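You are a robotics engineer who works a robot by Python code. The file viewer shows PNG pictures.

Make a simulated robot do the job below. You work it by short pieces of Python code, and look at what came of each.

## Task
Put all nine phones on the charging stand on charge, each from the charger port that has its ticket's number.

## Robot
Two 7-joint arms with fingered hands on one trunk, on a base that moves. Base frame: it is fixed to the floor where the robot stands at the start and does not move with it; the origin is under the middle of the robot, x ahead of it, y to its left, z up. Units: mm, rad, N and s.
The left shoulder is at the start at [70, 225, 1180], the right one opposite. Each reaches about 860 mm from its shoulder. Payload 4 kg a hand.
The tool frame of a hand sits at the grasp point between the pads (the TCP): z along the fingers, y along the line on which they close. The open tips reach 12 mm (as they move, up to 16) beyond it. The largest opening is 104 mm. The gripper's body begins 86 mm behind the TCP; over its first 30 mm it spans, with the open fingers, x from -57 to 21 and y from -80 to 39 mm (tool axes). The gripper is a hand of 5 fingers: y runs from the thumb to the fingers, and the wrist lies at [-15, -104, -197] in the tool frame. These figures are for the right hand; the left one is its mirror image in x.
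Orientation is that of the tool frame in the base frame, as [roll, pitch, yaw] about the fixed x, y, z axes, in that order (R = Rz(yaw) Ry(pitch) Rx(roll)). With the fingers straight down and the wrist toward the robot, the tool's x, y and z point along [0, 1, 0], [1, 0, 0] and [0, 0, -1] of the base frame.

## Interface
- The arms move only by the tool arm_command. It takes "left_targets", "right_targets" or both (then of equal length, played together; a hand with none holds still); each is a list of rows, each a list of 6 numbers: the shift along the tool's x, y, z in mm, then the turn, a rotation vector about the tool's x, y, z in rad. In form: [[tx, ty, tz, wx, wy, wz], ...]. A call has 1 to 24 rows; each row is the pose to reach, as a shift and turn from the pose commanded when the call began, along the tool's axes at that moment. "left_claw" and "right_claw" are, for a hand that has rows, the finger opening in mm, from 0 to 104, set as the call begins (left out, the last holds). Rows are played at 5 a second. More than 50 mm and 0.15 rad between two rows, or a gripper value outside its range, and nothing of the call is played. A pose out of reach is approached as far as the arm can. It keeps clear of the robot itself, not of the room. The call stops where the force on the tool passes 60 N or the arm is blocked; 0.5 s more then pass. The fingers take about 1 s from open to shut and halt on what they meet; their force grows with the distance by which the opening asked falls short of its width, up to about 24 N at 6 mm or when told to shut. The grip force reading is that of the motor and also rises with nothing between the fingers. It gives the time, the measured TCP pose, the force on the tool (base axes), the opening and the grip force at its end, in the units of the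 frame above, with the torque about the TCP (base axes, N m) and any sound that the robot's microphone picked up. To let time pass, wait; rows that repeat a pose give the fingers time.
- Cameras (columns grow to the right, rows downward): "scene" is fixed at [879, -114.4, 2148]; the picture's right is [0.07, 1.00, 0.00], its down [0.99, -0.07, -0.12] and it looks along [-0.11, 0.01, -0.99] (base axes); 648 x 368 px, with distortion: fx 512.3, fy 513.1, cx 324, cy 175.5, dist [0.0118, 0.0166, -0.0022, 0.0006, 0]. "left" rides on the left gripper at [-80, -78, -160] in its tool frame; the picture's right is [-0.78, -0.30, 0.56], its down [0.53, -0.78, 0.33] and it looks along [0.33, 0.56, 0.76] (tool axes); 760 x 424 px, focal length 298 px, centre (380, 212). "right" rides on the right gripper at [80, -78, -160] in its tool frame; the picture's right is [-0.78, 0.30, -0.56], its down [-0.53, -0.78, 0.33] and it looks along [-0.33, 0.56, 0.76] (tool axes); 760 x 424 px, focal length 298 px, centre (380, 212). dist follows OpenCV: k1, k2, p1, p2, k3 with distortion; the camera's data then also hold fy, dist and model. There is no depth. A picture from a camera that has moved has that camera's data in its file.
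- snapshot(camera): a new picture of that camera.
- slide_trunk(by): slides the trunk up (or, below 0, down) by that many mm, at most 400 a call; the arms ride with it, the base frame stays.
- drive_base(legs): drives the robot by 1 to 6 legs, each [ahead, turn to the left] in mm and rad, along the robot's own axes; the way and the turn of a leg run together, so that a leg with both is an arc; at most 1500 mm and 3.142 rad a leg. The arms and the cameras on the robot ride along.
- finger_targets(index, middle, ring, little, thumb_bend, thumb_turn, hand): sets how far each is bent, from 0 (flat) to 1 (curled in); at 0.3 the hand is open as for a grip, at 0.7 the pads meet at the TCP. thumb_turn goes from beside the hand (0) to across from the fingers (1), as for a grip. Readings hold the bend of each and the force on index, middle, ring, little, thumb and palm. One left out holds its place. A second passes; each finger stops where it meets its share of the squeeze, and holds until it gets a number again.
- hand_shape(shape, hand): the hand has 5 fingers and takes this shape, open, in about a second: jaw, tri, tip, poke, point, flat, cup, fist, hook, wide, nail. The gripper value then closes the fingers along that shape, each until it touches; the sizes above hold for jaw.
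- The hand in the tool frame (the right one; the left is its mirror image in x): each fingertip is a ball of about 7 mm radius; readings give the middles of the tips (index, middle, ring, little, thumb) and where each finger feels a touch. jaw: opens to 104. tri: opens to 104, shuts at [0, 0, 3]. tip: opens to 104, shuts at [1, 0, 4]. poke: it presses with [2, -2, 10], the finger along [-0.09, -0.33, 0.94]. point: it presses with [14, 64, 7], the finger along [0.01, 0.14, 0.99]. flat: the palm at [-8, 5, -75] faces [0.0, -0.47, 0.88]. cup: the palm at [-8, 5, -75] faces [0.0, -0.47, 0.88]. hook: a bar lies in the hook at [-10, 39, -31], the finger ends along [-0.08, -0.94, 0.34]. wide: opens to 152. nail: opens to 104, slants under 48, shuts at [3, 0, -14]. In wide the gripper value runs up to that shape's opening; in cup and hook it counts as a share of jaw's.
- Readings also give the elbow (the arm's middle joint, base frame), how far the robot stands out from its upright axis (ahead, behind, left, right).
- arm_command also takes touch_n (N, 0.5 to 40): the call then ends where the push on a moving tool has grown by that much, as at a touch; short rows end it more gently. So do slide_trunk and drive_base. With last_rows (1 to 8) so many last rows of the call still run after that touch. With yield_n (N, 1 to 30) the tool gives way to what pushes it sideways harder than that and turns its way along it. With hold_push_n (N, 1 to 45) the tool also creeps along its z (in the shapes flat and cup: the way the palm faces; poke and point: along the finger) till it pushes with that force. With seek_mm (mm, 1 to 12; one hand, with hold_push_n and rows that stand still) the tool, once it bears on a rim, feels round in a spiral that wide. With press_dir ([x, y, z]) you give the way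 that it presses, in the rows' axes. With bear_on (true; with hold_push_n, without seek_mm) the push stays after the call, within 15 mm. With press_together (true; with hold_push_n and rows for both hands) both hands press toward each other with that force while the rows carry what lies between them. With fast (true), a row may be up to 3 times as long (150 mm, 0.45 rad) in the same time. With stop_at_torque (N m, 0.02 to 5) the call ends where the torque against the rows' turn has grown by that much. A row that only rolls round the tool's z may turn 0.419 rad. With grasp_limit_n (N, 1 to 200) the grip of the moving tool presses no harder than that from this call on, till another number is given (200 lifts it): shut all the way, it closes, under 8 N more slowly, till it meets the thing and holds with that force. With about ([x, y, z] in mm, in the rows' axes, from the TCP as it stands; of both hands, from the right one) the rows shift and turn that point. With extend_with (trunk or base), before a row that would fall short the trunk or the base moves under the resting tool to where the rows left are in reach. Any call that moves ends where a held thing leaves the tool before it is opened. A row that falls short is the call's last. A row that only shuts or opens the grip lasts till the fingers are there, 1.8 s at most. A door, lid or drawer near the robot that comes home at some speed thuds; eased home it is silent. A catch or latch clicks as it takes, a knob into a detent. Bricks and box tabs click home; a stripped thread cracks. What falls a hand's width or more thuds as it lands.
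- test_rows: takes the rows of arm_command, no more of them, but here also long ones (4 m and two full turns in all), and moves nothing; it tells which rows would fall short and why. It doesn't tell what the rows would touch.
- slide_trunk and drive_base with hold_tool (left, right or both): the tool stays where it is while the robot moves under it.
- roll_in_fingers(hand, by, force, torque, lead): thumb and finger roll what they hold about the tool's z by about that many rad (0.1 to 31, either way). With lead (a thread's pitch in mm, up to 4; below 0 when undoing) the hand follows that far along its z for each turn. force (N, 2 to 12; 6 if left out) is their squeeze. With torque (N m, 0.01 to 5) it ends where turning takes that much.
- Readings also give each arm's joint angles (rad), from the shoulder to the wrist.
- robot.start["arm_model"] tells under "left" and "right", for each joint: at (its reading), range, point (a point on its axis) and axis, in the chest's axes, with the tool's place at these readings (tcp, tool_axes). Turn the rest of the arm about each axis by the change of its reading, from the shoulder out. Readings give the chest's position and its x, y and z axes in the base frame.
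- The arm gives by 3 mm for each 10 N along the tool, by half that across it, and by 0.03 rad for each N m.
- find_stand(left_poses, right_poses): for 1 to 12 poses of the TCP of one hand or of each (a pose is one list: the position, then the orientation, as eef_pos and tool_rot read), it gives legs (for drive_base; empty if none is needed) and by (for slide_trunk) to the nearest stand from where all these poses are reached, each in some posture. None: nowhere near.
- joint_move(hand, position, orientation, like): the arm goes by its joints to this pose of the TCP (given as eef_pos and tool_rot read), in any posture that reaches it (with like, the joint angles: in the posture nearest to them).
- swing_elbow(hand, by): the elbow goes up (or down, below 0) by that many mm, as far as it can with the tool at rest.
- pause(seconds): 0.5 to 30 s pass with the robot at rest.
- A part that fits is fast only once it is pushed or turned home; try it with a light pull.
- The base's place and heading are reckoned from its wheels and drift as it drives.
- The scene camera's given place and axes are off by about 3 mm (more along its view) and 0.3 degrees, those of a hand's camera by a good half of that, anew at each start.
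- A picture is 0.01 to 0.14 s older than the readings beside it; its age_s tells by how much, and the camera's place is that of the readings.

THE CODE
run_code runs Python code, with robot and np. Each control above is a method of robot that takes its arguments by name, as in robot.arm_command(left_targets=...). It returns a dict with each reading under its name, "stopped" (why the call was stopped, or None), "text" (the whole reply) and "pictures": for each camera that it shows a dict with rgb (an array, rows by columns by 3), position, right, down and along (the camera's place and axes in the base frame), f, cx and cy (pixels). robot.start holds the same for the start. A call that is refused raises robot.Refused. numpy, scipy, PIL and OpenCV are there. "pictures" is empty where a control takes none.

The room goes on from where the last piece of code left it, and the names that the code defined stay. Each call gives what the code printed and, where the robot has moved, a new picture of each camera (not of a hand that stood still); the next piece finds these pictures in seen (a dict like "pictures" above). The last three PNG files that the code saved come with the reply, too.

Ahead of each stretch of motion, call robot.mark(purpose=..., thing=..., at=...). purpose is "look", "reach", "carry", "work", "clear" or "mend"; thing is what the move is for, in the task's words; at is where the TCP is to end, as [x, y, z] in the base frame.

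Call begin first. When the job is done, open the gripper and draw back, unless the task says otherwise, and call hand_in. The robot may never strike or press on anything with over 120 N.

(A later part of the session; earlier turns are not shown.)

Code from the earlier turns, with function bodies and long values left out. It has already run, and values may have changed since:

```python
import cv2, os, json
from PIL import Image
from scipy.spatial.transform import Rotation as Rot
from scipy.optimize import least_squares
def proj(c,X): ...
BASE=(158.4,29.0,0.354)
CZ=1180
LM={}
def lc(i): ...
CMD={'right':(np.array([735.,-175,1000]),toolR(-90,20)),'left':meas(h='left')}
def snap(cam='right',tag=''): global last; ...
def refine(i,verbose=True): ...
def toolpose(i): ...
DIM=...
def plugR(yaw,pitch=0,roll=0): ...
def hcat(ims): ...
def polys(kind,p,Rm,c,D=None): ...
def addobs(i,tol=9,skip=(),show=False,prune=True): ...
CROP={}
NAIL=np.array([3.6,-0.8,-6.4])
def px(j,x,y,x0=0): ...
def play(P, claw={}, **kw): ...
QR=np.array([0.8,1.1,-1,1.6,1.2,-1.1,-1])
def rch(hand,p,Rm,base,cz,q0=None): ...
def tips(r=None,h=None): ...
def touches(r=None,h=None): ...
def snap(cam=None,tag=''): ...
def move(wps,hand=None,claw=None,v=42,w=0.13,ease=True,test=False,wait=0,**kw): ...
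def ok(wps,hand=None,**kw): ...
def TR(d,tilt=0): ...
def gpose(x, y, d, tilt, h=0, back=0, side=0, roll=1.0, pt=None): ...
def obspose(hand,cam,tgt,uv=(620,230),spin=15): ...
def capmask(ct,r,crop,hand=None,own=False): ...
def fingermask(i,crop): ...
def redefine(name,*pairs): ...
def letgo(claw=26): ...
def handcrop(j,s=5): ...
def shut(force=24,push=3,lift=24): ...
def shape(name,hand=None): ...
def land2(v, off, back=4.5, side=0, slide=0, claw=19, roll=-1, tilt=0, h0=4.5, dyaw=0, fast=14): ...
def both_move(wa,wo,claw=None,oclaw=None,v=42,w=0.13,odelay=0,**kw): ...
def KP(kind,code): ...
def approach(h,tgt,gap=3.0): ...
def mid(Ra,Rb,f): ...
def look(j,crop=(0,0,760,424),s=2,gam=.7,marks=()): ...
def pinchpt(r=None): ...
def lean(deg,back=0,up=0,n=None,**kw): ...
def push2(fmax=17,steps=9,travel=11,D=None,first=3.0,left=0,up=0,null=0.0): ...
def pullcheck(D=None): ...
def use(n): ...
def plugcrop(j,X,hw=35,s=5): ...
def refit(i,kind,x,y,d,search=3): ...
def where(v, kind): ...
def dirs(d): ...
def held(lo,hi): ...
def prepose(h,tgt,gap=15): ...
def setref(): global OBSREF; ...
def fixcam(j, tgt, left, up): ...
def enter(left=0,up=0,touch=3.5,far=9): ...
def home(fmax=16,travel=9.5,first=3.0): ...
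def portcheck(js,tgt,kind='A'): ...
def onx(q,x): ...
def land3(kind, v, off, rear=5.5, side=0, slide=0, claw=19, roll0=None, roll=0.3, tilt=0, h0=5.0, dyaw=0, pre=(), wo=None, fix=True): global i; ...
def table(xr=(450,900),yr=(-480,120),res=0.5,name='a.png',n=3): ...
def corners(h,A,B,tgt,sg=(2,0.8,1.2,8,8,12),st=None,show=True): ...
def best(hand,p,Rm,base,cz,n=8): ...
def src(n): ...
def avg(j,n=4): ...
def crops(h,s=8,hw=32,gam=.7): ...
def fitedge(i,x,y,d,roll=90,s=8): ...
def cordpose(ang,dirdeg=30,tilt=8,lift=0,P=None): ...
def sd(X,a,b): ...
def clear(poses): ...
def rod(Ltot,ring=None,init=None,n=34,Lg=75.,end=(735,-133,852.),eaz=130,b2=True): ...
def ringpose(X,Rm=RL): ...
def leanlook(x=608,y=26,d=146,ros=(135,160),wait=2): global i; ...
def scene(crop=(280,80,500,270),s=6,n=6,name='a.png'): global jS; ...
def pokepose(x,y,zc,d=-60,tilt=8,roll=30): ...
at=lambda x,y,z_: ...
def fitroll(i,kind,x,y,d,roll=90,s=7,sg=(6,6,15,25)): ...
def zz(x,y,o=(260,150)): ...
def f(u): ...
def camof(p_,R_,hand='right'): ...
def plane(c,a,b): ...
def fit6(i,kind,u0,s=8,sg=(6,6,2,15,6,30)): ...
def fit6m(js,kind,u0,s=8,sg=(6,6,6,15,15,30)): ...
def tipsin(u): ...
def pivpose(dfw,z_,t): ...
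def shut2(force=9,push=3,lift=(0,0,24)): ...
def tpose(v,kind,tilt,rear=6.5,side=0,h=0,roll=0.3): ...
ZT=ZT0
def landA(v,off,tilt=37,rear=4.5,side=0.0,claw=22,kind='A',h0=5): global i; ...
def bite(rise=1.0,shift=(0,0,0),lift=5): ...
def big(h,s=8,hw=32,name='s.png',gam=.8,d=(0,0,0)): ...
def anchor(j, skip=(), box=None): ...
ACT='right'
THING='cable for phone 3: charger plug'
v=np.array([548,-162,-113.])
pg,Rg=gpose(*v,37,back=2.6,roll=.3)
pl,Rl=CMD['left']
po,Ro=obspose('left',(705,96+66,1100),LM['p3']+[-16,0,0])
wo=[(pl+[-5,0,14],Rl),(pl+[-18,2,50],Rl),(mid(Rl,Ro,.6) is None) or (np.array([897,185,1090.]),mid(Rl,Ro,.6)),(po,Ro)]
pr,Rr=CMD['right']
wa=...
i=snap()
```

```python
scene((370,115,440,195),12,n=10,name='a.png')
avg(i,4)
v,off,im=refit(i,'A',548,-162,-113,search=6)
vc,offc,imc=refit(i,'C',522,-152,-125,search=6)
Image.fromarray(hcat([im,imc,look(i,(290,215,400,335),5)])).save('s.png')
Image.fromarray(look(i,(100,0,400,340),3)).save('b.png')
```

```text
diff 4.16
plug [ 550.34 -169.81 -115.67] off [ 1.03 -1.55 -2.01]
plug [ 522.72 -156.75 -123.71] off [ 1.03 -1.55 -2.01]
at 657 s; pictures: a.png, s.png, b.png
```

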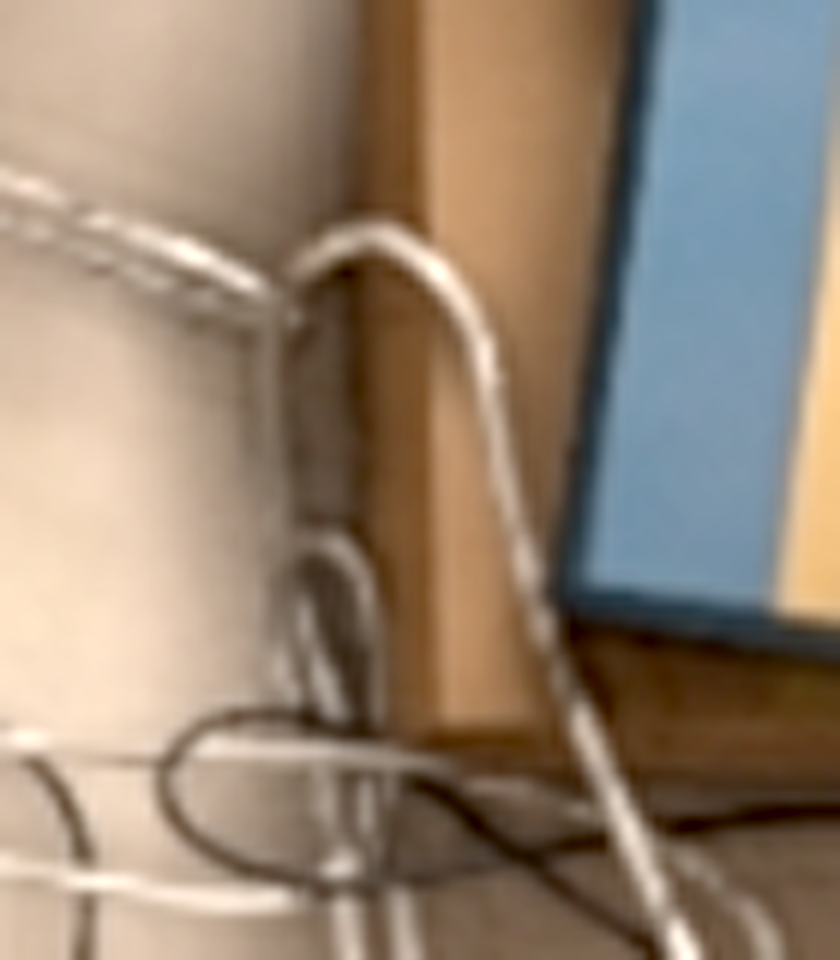

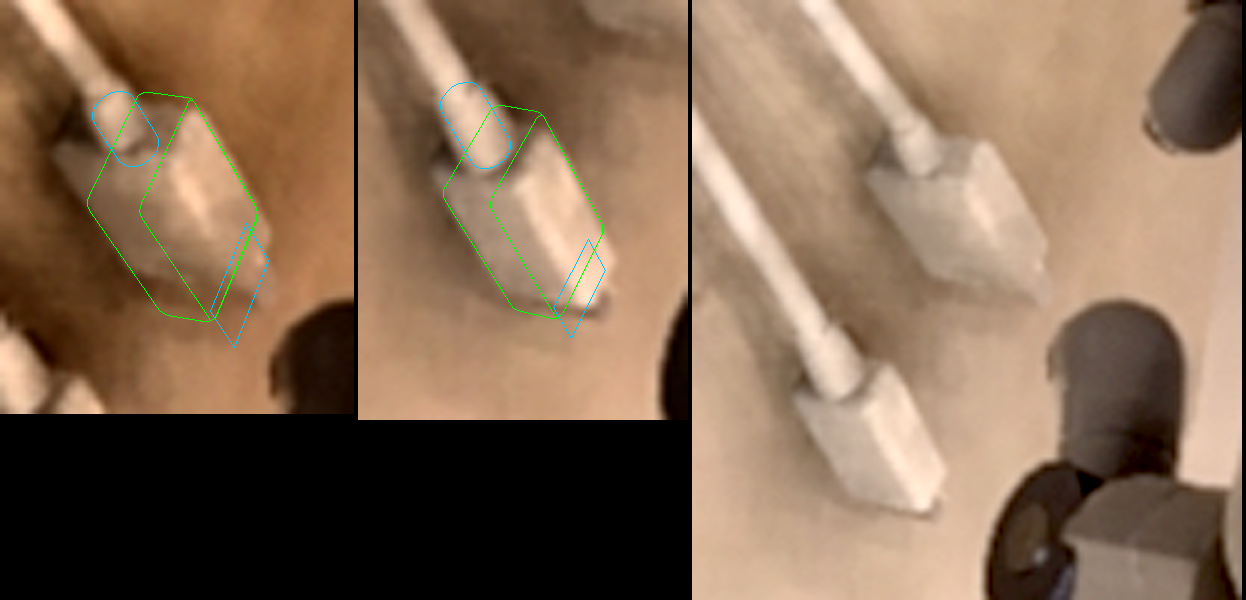

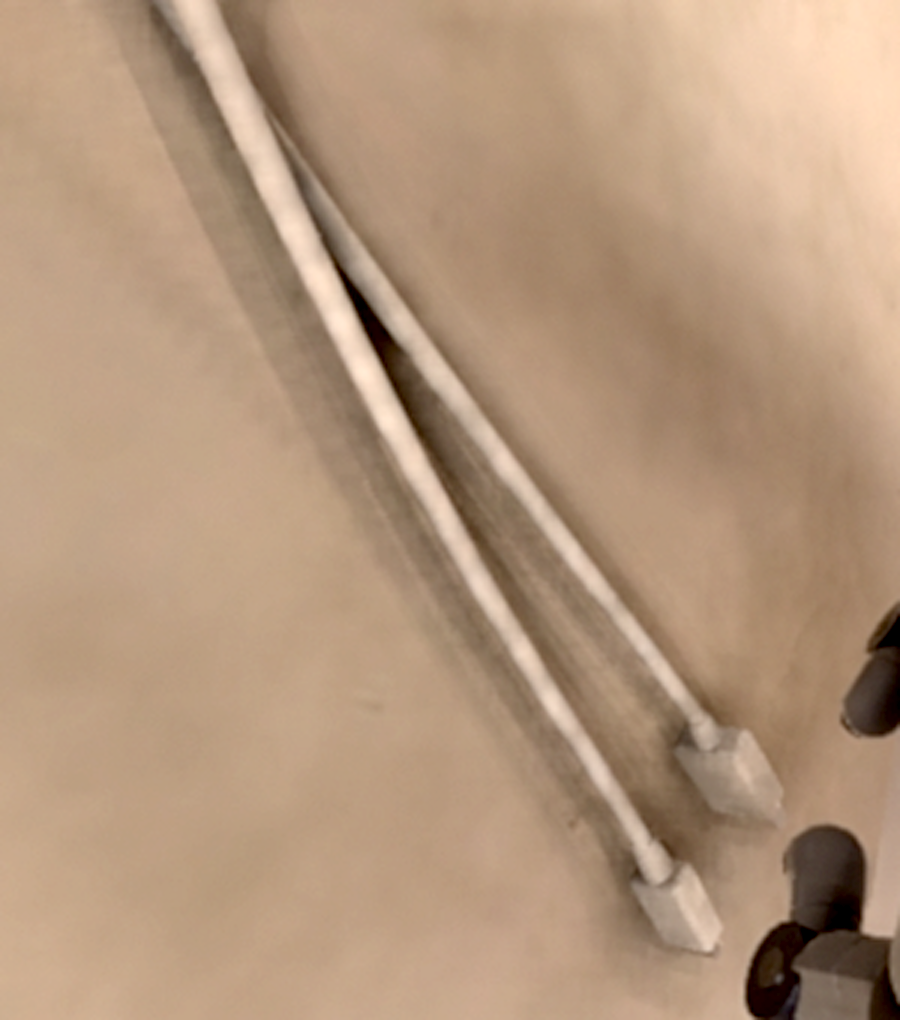

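```python
uA,imA=fitroll(i,'A',550,-166,-115,90); uC,imC=fitroll(i,'C',521,-155,-122,90)
Image.fromarray(hcat([imA,imC])).save('s.png')
t=np.array(last['right_fingertips']); print(t)
```

```text
fit [ 550.59 -165.62 -109.69  118.13] 388
fit [ 522.12 -154.93 -121.84   92.74] 797
[[  3.1  17.7 -13.9]
 [ -9.1  -4.3 -47.8]
 [-25.2  -6.6 -56.6]
 [-36.1  -7.2 -62.3]
 [  2.9 -19.2 -14.3]]
at 657 s; pictures: s.png
```

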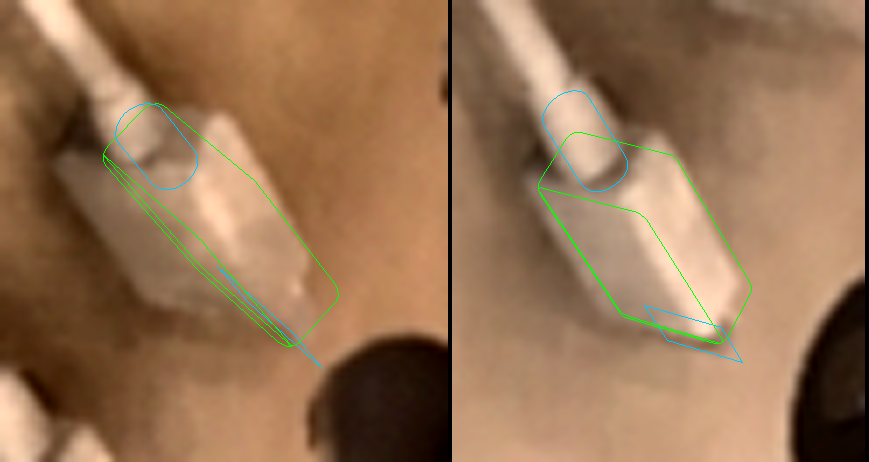

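```python
CROP[i]=(300,228,372,328,10); Image.fromarray(look(i,CROP[i][:4],10,gam=.8)).save('s.png')
```

```text
at 657 s; pictures: s.png
```

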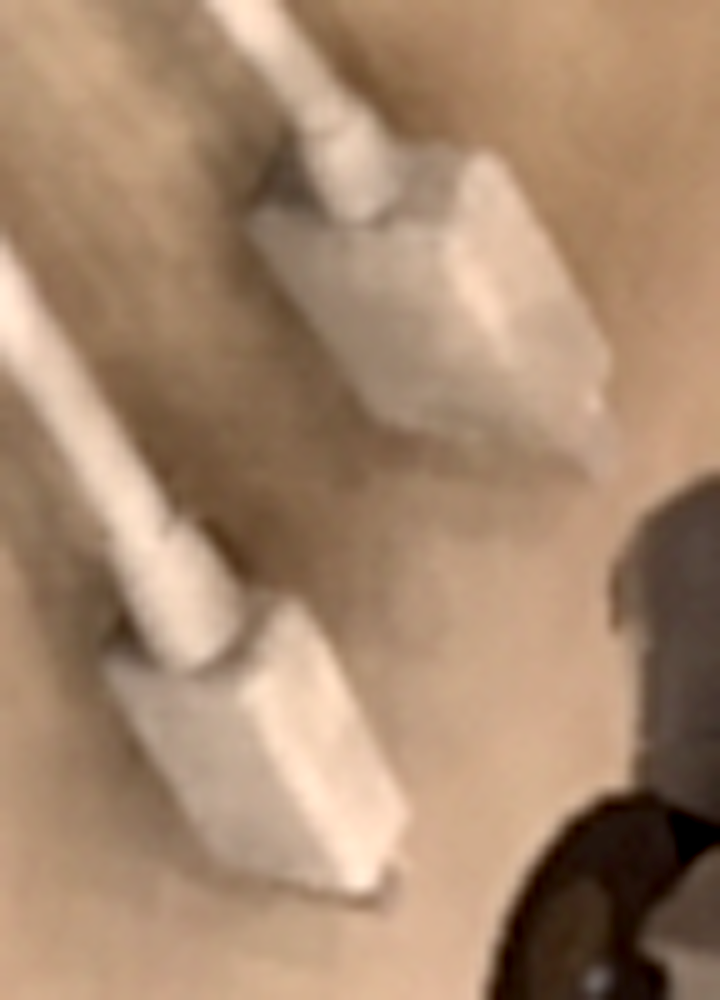

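```python
def cornerfit(j,kind,A,u0,onz=True,show=True):
    c=lc(j); D=DIM[kind]
    def pose(u):
        a=np.radians(u[3]); return np.array([u[0],u[1],ZT+D['W']/2*abs(np.sin(a))+D['H']/2*abs(np.cos(a))+abs(np.sin(np.radians(u[4])))*D['L']/2*.9]),plugR(u[2],u[4],u[3])
    f=lambda u:np.concatenate([(proj(c,pose(u)[0]+pose(u)[1]@KP(kind,k))-px(j,*q[:2]))/(.5*(q[2] if len(q)>2 else 1)) for k,q in A.items()]+[[u[4]/4]])
    r=least_squares(f,np.r_[u0,0.1]); print(kind,'fit',r.x.round(1),'res',abs(r.fun*.5).max().round(1)); crop=CROP[j][:4]; s=CROP[j][4]; im=look(j,crop,s)
    for n,q in polys(kind,*pose(r.x),c):
        if n in('bs','btop','b','m','mtop','s'): cv2.polylines(im,[((q-crop[:2]+.5)*s).round().astype(np.int32)],True,(0,255,0) if n[0]=='b' else (0,200,255),1)
    return r.x,im
uC,imC=cornerfit(i,'C',{'RL':(245,690),'RR':(105,660),'FL':(360,890),'FR':(218,865),'RLb':(292,598),'FLb':(410,815)},[522,-155,-122,80])
uA,imA=cornerfit(i,'A',{'RL':(452,232),'RR':(250,215),'FR':(378,415),'RLb':(487,152),'FLb':(612,365),'TL':(598,478,2)},[550,-165,-112,80])
Image.fromarray(hcat([imA[:520],imC[480:]])).save('s.png')
```

```text
C fit [ 522.9 -152.  -125.2   90.3    1.1] res 1.3
A fit [ 551.3 -159.5 -117.    90.6    0.1] res 1.1
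at 657 s; pictures: s.png
```

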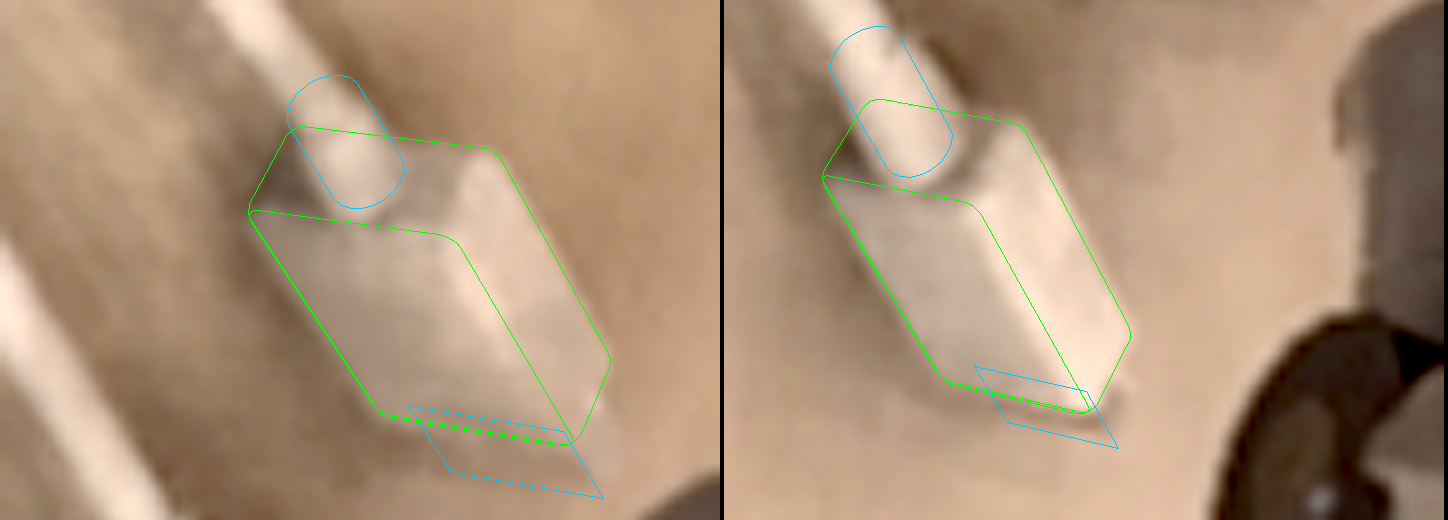

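```python
THING='cable for phone 3: phone plug'; tgt=LM['s3']; DEST=[825,283,897]
vC=uC[:3].copy(); pg,Rg=gpose(*vC,0,back=3,side=-6.6,roll=0.3); pg[:2]-=off[:2]
wa=[(pg+[0,0,32],mid(CMD[ACT][1],Rg,.8)),(pg+[0,0,19],Rg)]
print(pg,ok(wa+[(pg,Rg)]))
robot.mark(purpose='reach',thing=THING,at=pg.round(0).tolist())
r=move(wa,claw=22)
i=snap(); addobs(i); refine(i,False); avg(i,3); pv,Rv=toolpose(i); off=pv-CMD[ACT][0]; print(off)
u1,im1=fitroll(i,'C',*vC,90,sg=(3,3,5,5)); u2,im2=fitroll(i,'A',*uA[:3],90,sg=(3,3,5,5))
Image.fromarray(hcat([im1,im2,look(i,(310,200,430,320),4)])).save('s.png')
```

```text
[ 516.85 -147.57  843.3 ] True
r t 659.0  pos [516.6, -150.9, 859.5] F [-0.4, -0.5, -0.7] w 21.7 ff 0.0 0.0
diff 2.81
[ 1.48 -0.41 -3.56]
fit [ 522.62 -153.02 -125.53   89.18] 668
fit [ 548.6  -161.11 -120.03  102.36] 544
at 659 s; pictures: scene, right, s.png
```

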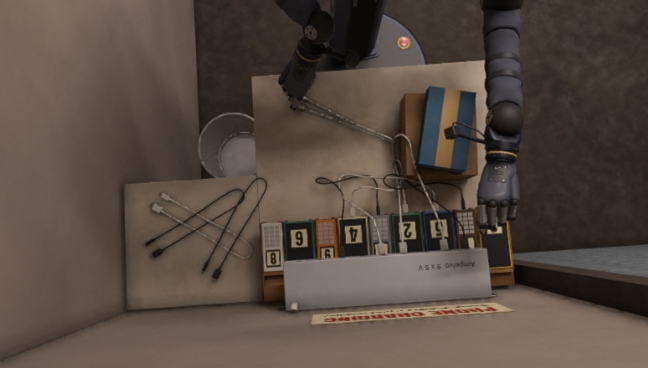

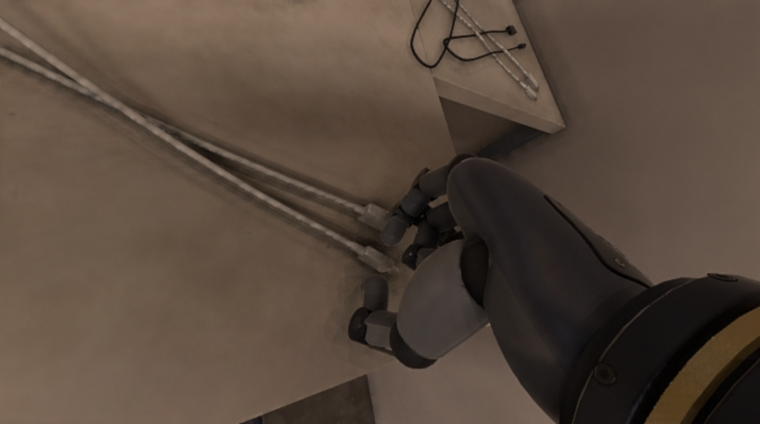

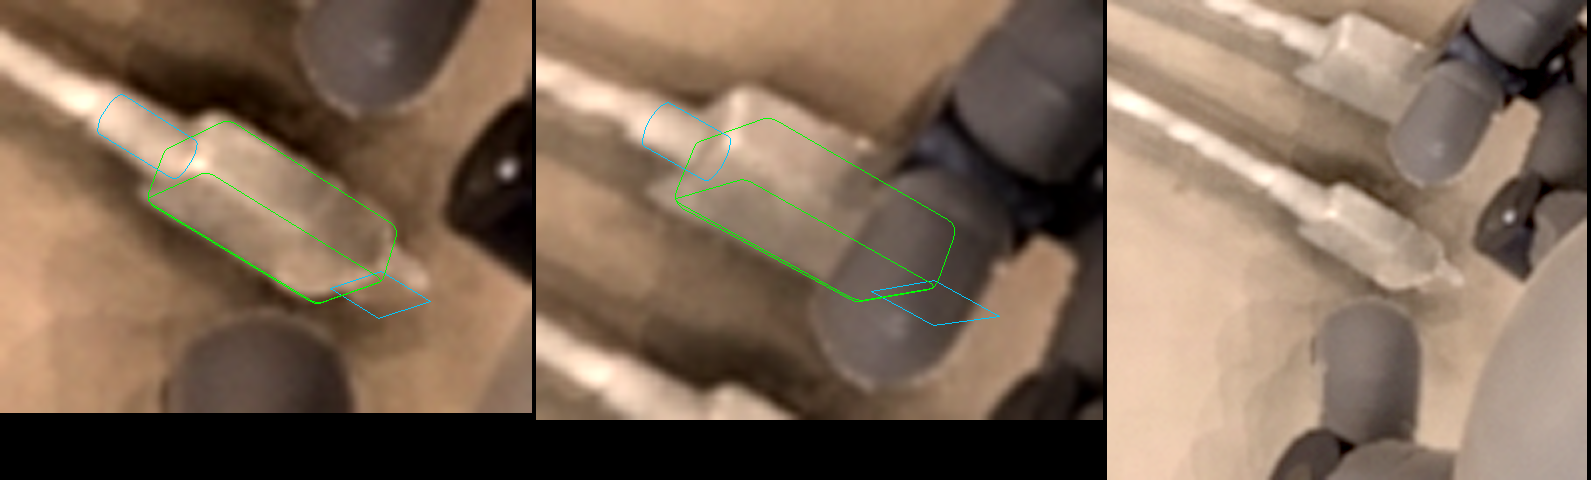

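```python
vC=np.array([523.1,-152.0,-125.3]); dv,lv=dirs(vC[2])
pg,Rg=gpose(*vC,0,back=3,side=-5.8,roll=0.3); pg-=off
robot.mark(purpose='work',thing='tip flat: '+THING,at=(pg-11*lv+[0,0,8]).round(0).tolist())
r=move([(pg+[0,0,9.5],Rg),(pg-4*lv+[0,0,9.0],Rg),(pg-12*lv+[0,0,8.0],Rg)],v=3.5,ease=False,touch_n=3); touches()
i=snap(); addobs(i); refine(i,False); avg(i,3); pv,Rv=toolpose(i); print(pv-CMD[ACT][0])
Image.fromarray(look(i,(310,200,430,320),7)).save('s.png')
```

```text
r t 660.2 stopped in row 3 touch pos [519.3, -151.2, 855.5] F [0.0, 0.5, 3.9] w 22.2 ff 3.3 0.1
touch [(0, [1.9, 28.5, -10.4], [544, -166, 866])]
diff 0.8
[ 0.61  1.4  -1.46]
at 660 s; pictures: scene, right, s.png
```

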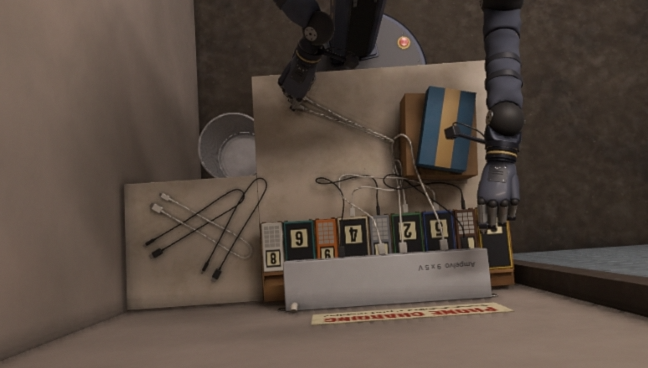

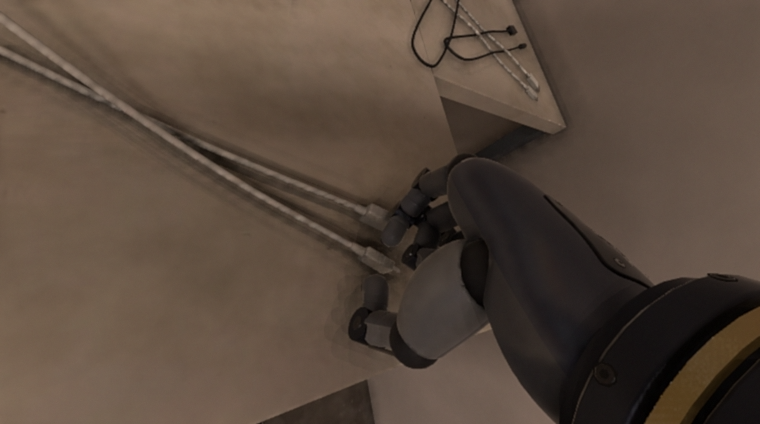

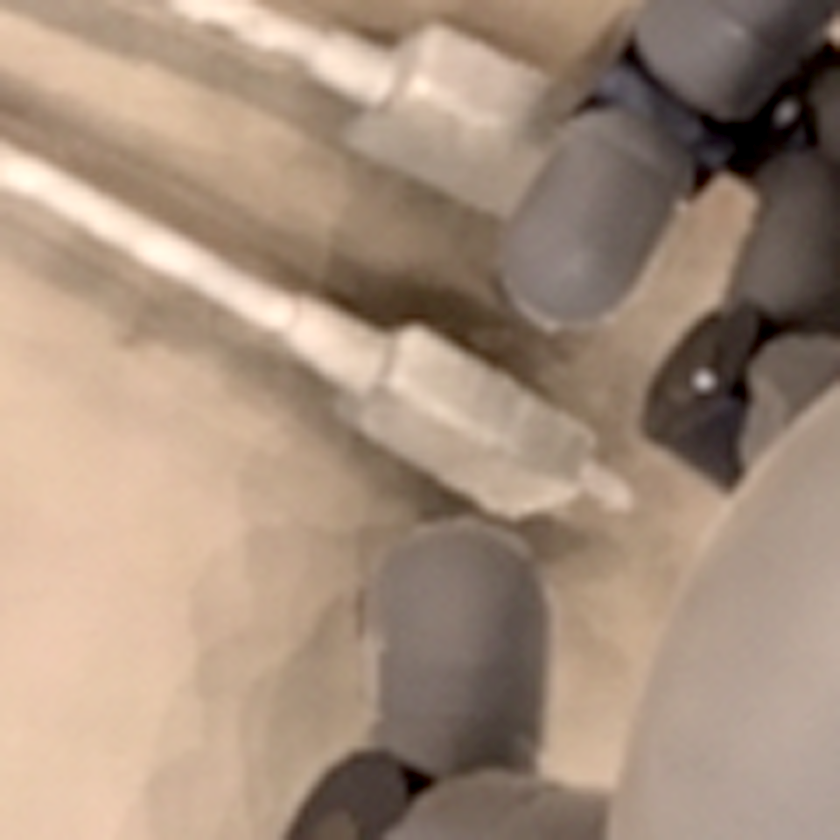

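```python
off=np.array([1.0,0.3,-3.3]); PT=NAIL+[0,11.2,0]   # the index nail
def ip(side,hh,roll,back=3): 
    p_,R_=gpose(*vC,0,h=hh,back=back,side=side,roll=roll,pt=PT); return p_-off,R_
r=move([ip(5.6,12.0,6),ip(5.2,9.6,11),ip(1,9.0,11),ip(-7,8.0,10)],v=3.5,w=0.07,ease=False,touch_n=3); touches()
i=snap(); addobs(i); refine(i,False); avg(i,3); pv,Rv=toolpose(i); print(pv-CMD[ACT][0],pv+Rv@PT)
Image.fromarray(look(i,(310,200,430,320),7)).save('s.png')
```

```text
r t 661.9  pos [508.0, -145.8, 849.5] F [0.2, -0.4, 0.0] w 22.1 ff 0.1 0.0
touch None
diff 7.47
[ 0.87  0.97 -4.41] [ 518.96 -144.85  856.62]
at 662 s; pictures: scene, right, s.png
```

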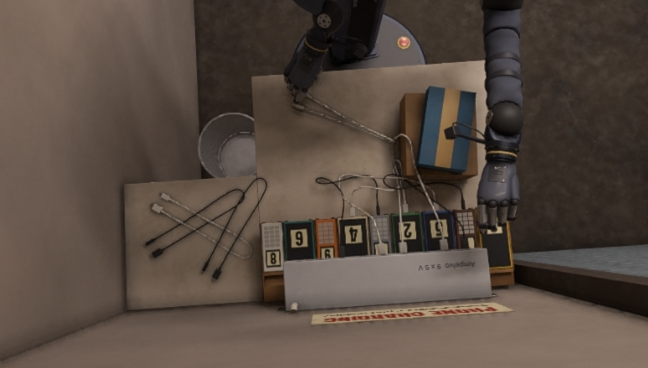

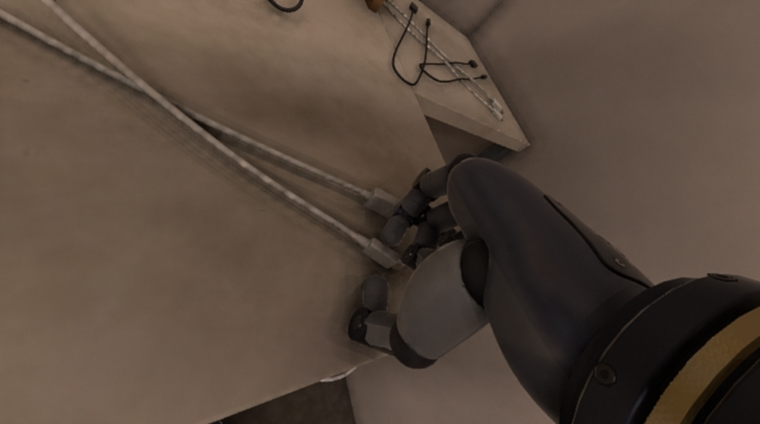

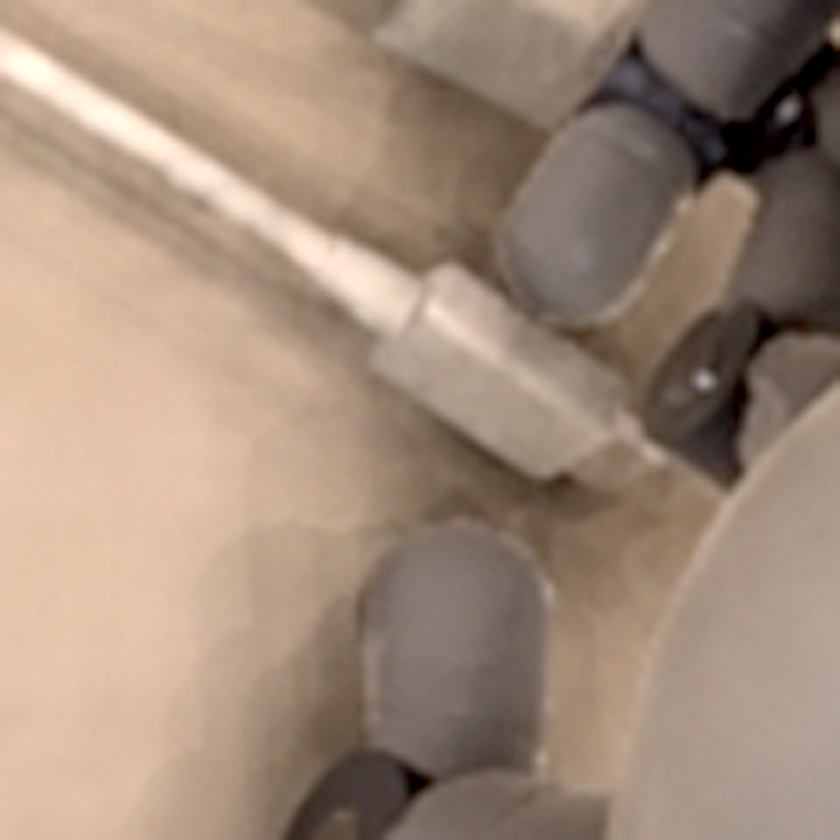

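```python
CROP[i]=(310,200,430,320,7)
uC,imC=cornerfit(i,'C',{'RL':(420,312,1.5),'RLb':(452,262),'RR':(372,358),'FR':(545,478),'FL':(600,440,1.5),'FLb':(622,392,1.5)},[514,-146,-125,90])
dv,lv=dirs(uC[2]); q=pv+Rv@PT; print('index nail rel. plug: along, side, h',((q[:2]-uC[:2])@dv[:2]).round(1),((q[:2]-uC[:2])@lv[:2]).round(1),q[2]-ZT)
for X in (pv+Rv@PT,pv+Rv@(NAIL-[0,11.2,0])): cv2.drawMarker(imC,tuple(((proj(lc(i),X)-CROP[i][:2]+.5)*7).round().astype(int).tolist()),(255,0,0),cv2.MARKER_CROSS,12,1)
Image.fromarray(imC).save('s.png')
```

```text
C fit [ 515.5 -144.  -132.    97.6    3.5] res 1.0
index nail rel. plug: along, side, h -1.7 3.1 6.919736370538089
at 662 s; pictures: s.png
```

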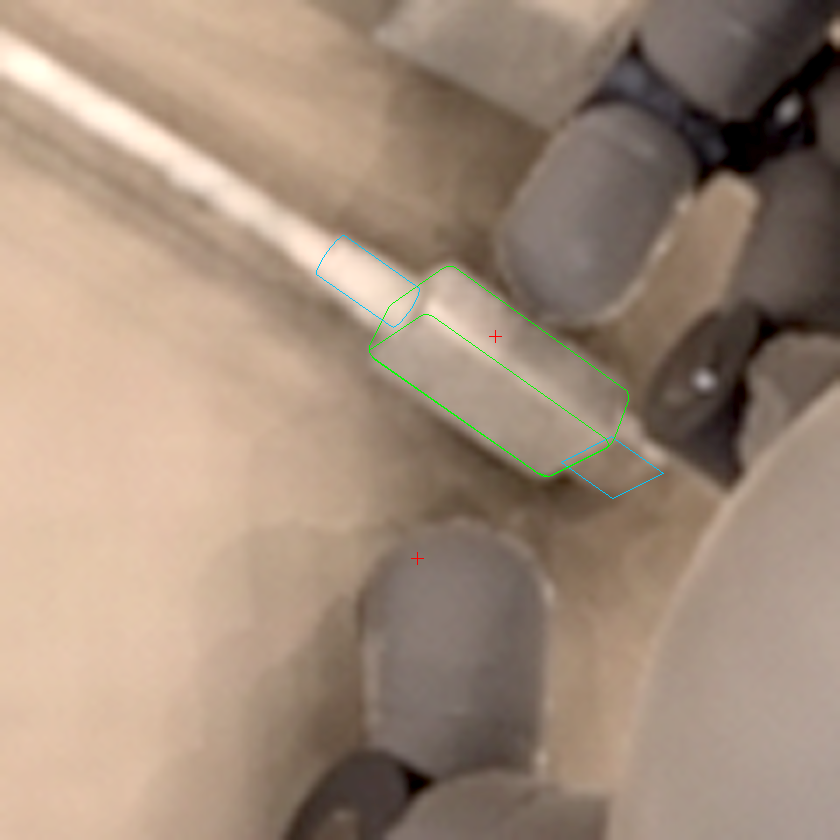

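```python
off=pv-CMD[ACT][0]; vC=np.array([515.5,-144.0,-129.])
r=move([ip(3.6,11,9,back=1.5),ip(2.5,14,6,back=1.5),ip(-0.3,13.8,4,back=1.5)],v=4,w=0.07,ease=False,touch_n=3); touches()
i=snap(); addobs(i); refine(i,False); avg(i,3); pv,Rv=toolpose(i); print(pv-CMD[ACT][0],pv+Rv@PT)
u1,im1=fitroll(i,'C',515.5,-144,-130,90,sg=(3,3,5,5))
Image.fromarray(hcat([look(i,(310,200,430,320),7),im1])).save('s.png')
```

```text
r t 663.2  pos [504.5, -142.1, 859.0] F [0.6, -0.4, -0.6] w 22.0 ff 0.0 0.0
touch None
diff 5.67
[ 0.25  0.66 -3.77] [ 515.61 -143.    864.09]
fit [ 515.8  -145.15 -128.16   85.29] 516
at 663 s; pictures: scene, right, s.png
```

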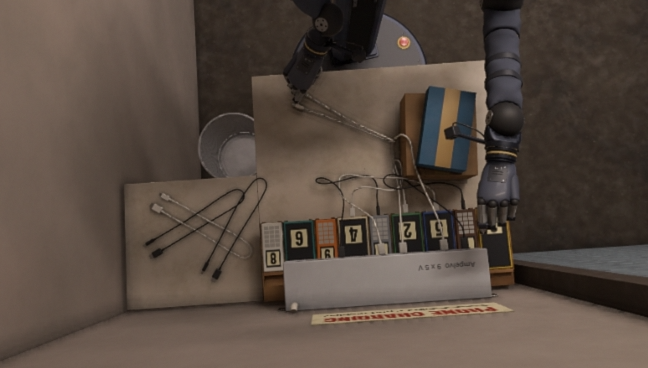

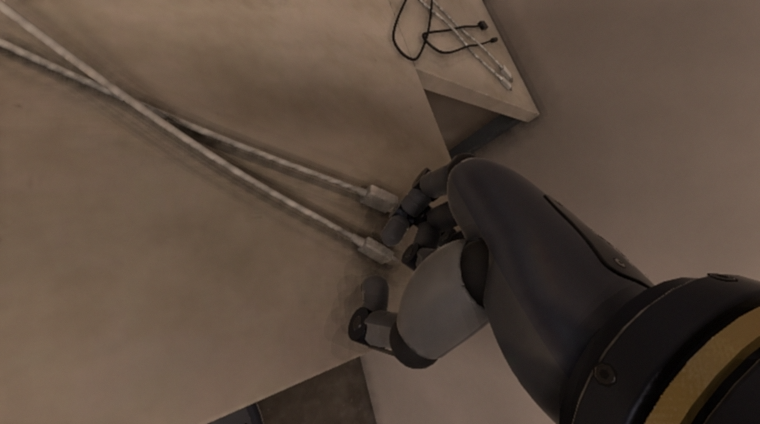

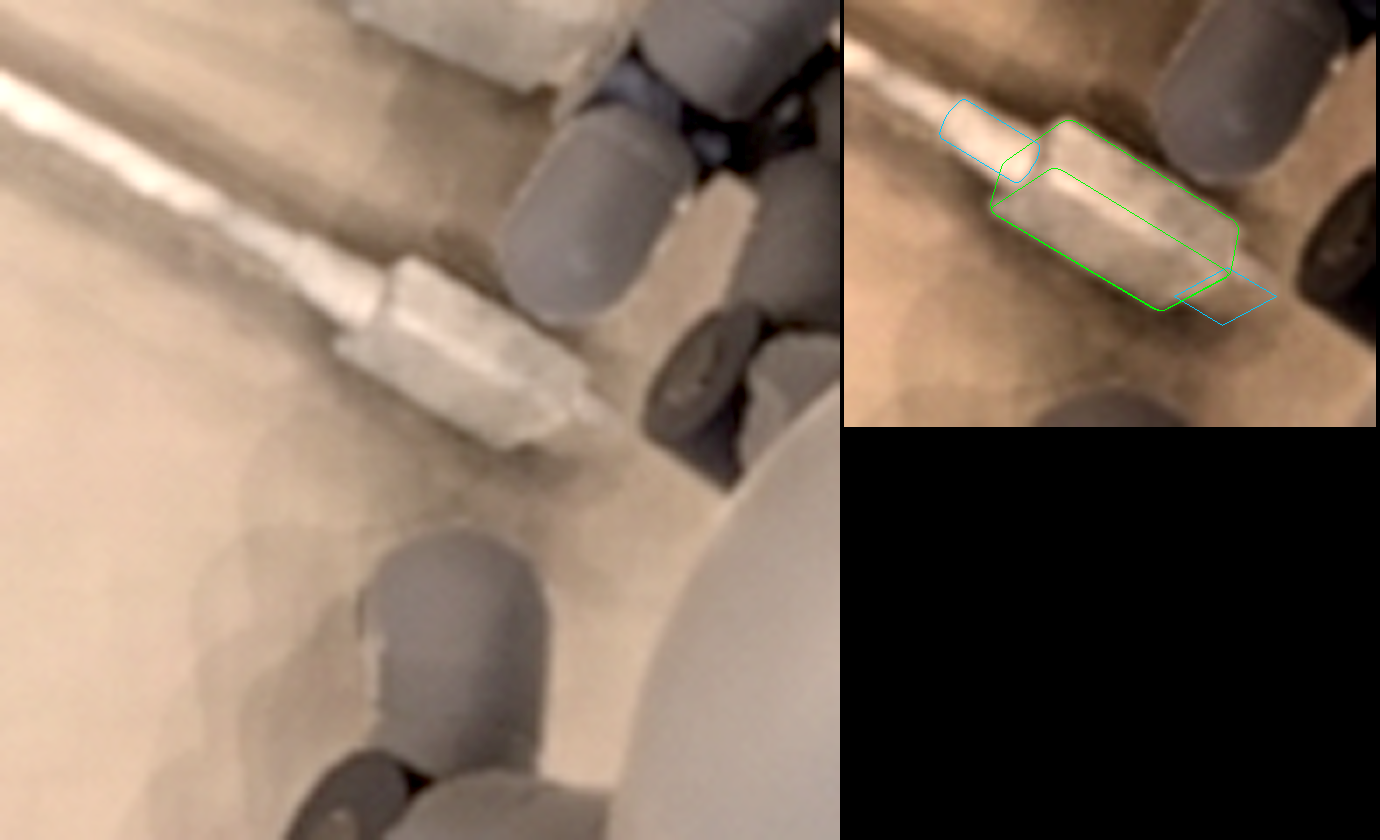

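```python
dv,lv=dirs(-128); p0,R0=CMD[ACT]; dn=(R0.T@[0,0,-1.]).round(4).tolist()
r=move([(p0+0.5*lv+[0,0,-1.5],R0),(p0+0.5*lv+[0,0,-5],R0)],v=1.5,ease=False,touch_n=1.2); touches(); ja=snap()
p0,R0=CMD[ACT]
r=play({ACT:[(p0-s*lv+[0,0,z],R0) for s,z in((1,0),(2.2,.2),(3.4,.3),(4.6,.3),(5.8,.1),(7,-.3),(8.2,-.9))]},hold_push_n=1.5,press_dir=dn); touches()
i=snap(); addobs(i); refine(i,False); avg(i,3); pv,Rv=toolpose(i); print(pv-CMD[ACT][0],pv+Rv@PT)
Image.fromarray(hcat([look(ja,(340,210,430,300),6),look(i,(340,210,430,300),6)])).save('s.png')
```

```text
r t 664.6 stopped in row 4 touch pos [505.6, -142.5, 854.1] F [0.7, -0.3, 0.4] w 22.1 ff 0.7 0.0
touch [(0, [5.9, 14.1, -6.0], [520, -146, 861])]
r t 666.5  pos [499.4, -136.3, 854.0] F [0.2, 0.2, 2.6] w 22.5 ff 2.8 0.0
touch [(0, [6.0, 16.1, -7.6], [515, -141, 863])]
diff 2.76
[ 0.51  2.17 -0.79] [ 509.88 -137.61  860.32]
at 667 s; pictures: scene, right, s.png
```

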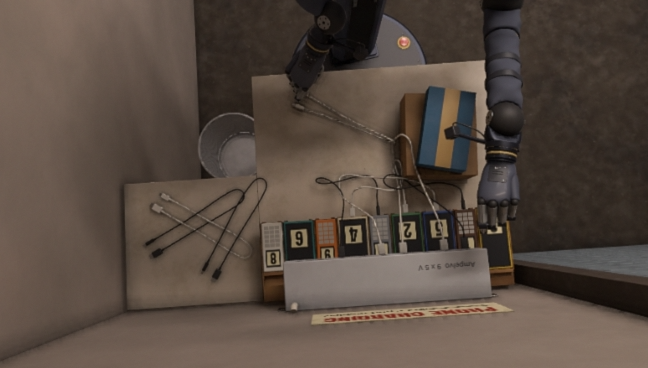

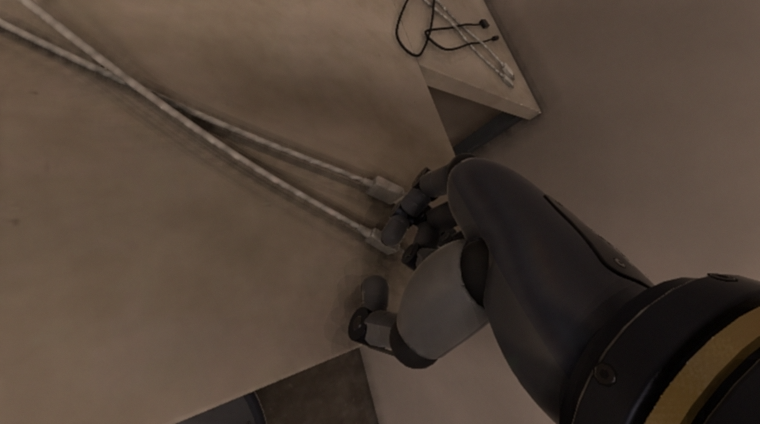

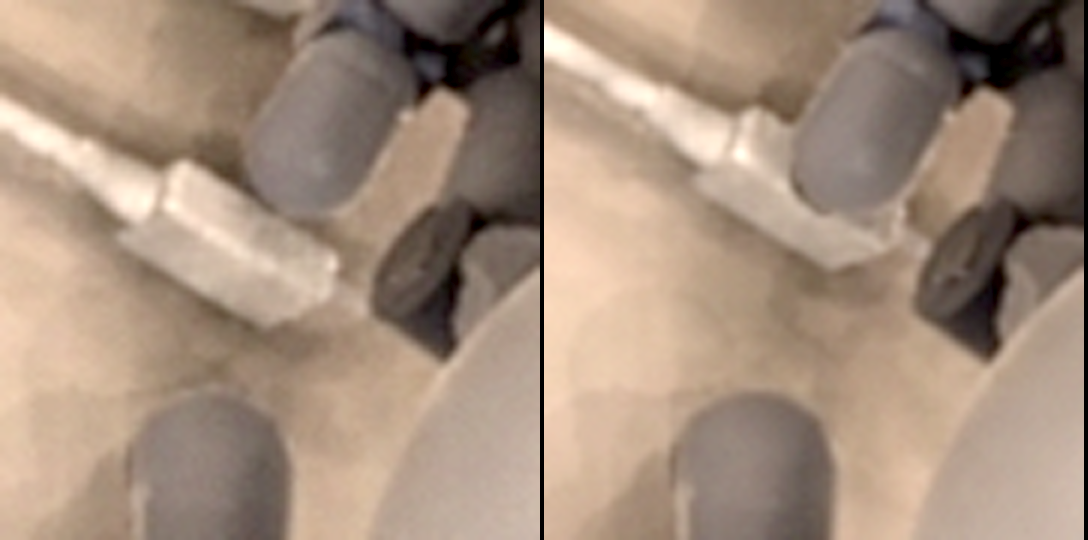

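```python
CROP[i]=(352,216,412,264,14); Image.fromarray(look(i,CROP[i][:4],14,gam=.9)).save('s.png')
u1,im1=fitroll(i,'C',514.5,-143.5,-126,95,sg=(3,3,5,15)); u0_,im0=fitroll(ja,'C',515.8,-145,-128,90,sg=(3,3,5,15)); Image.fromarray(hcat([im0,im1])).save('t.png')
```

```text
fit [ 514.37 -144.87 -127.53   85.85] 469
fit [ 514.64 -144.72 -128.14   87.35] 698
at 667 s; pictures: s.png, t.png
```

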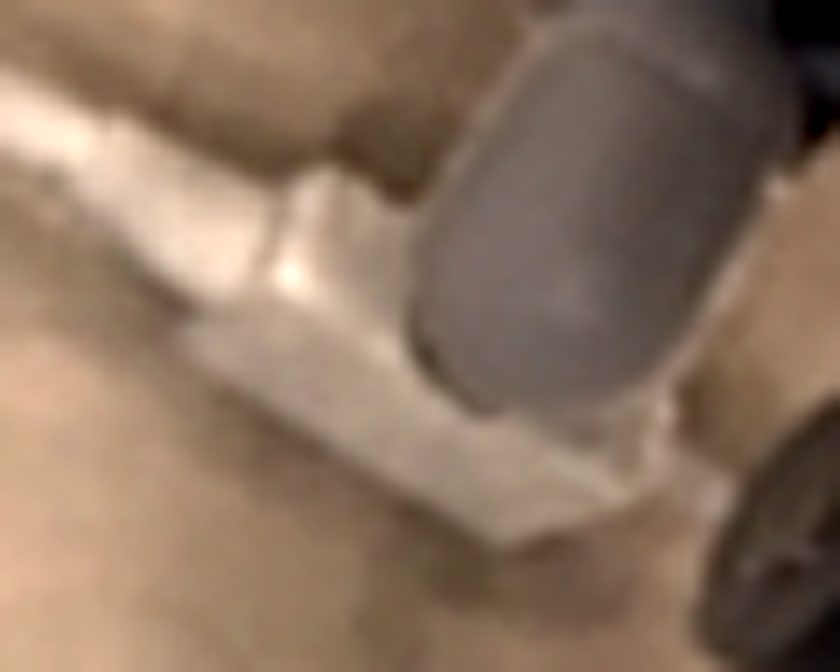

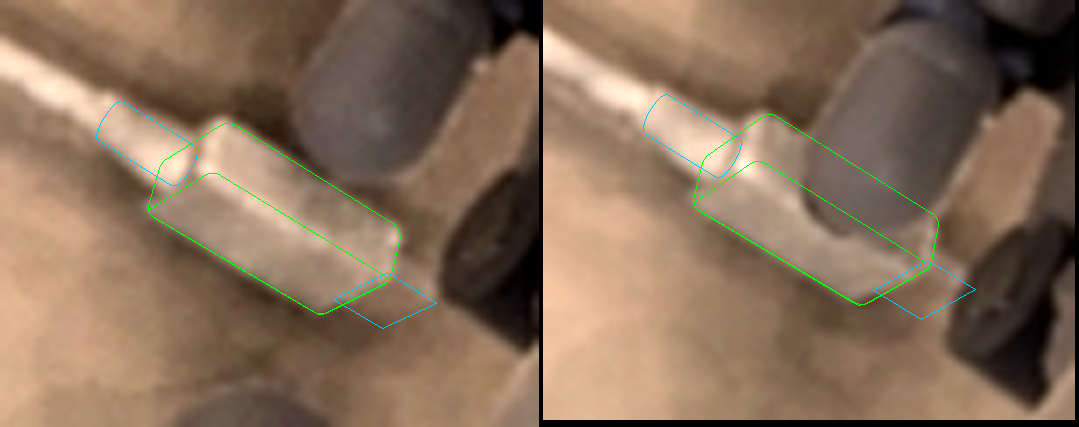

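```python
vC=np.array([514.5,-144.8,-128.]); off=np.array([0.5,0.8,-3.3])
b=2.0
W=[ip(-5,14,3.5,b),ip(3,13.5,2.5,b),ip(5.3,10,2,b),ip(5.3,3.0,1,b),ip(3.0,2.8,1,b),ip(-1.5,6.0,1,b),ip(-6,8.6,1,b)]
r=move(W[:4],v=5,w=0.07,ease=False,touch_n=3); touches(); ja=snap()
if not r['stopped']:
    r=move(W[4:],v=2.2,ease=False,touch_n=3); touches()
i=snap(); addobs(i); refine(i,False); avg(i,3); pv,Rv=toolpose(i); print(pv-CMD[ACT][0],pv+Rv@PT)
Image.fromarray(hcat([look(ja,(340,210,430,300),6),look(i,(340,210,430,300),6)])).save('s.png')
```

```text
r t 668.5  pos [508.4, -143.7, 847.8] F [0.3, 0.3, 0.2] w 23.0 ff 0.0 0.0
touch None
r t 670.1  pos [500.2, -136.5, 853.9] F [-0.2, 0.3, -0.2] w 23.0 ff 0.0 0.1
touch None
diff 7.93
[-0.19  3.45 -1.99] [ 510.27 -136.92  859.65]
at 670 s; pictures: scene, right, s.png
```

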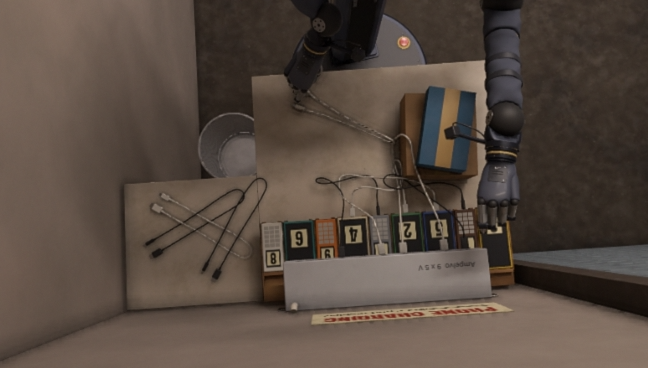

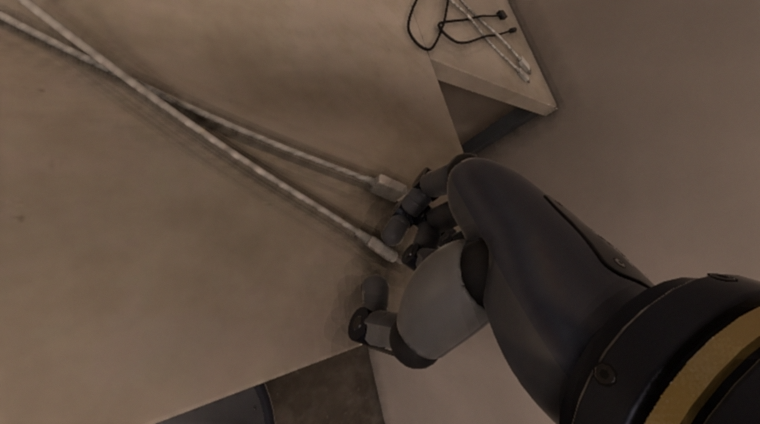

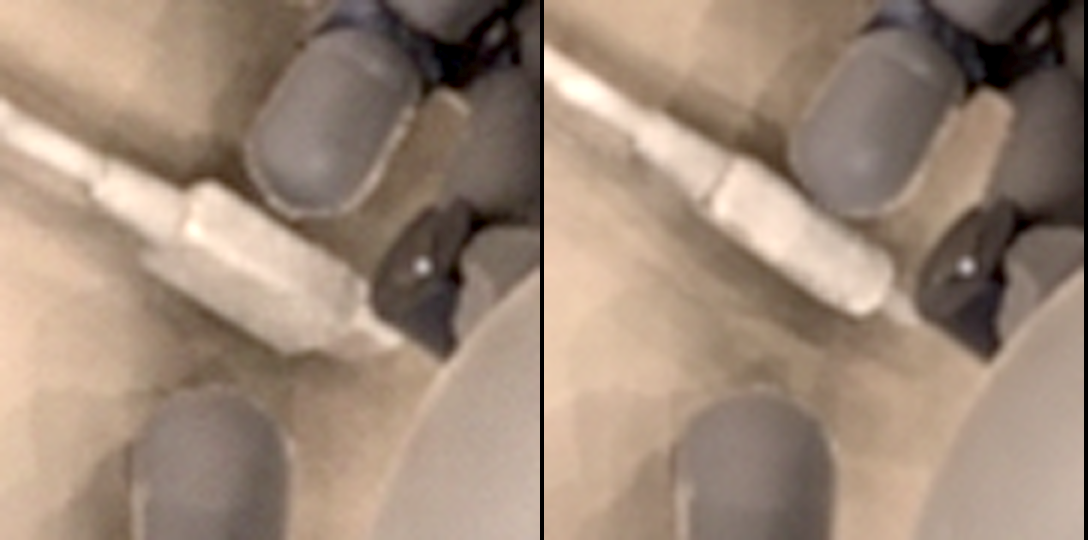

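```python
r=move([ip(-9,8.8,1,b),ip(-12.5,7.5,1,b)],v=2.2,ease=False,touch_n=2.5); touches()
i=snap(); addobs(i); refine(i,False); avg(i,3); pv,Rv=toolpose(i); print(pv-CMD[ACT][0],pv+Rv@PT)
Image.fromarray(hcat([look(i,(340,210,430,300),8)])).save('s.png')
```

```text
r t 671.4  pos [494.8, -133.1, 852.7] F [-0.7, 0.0, 1.5] w 23.0 ff 0.1 0.0
touch None
diff 6.85
[ 0.58  3.28 -2.26] [ 505.92 -133.09  858.27]
at 671 s; pictures: scene, right, s.png
```

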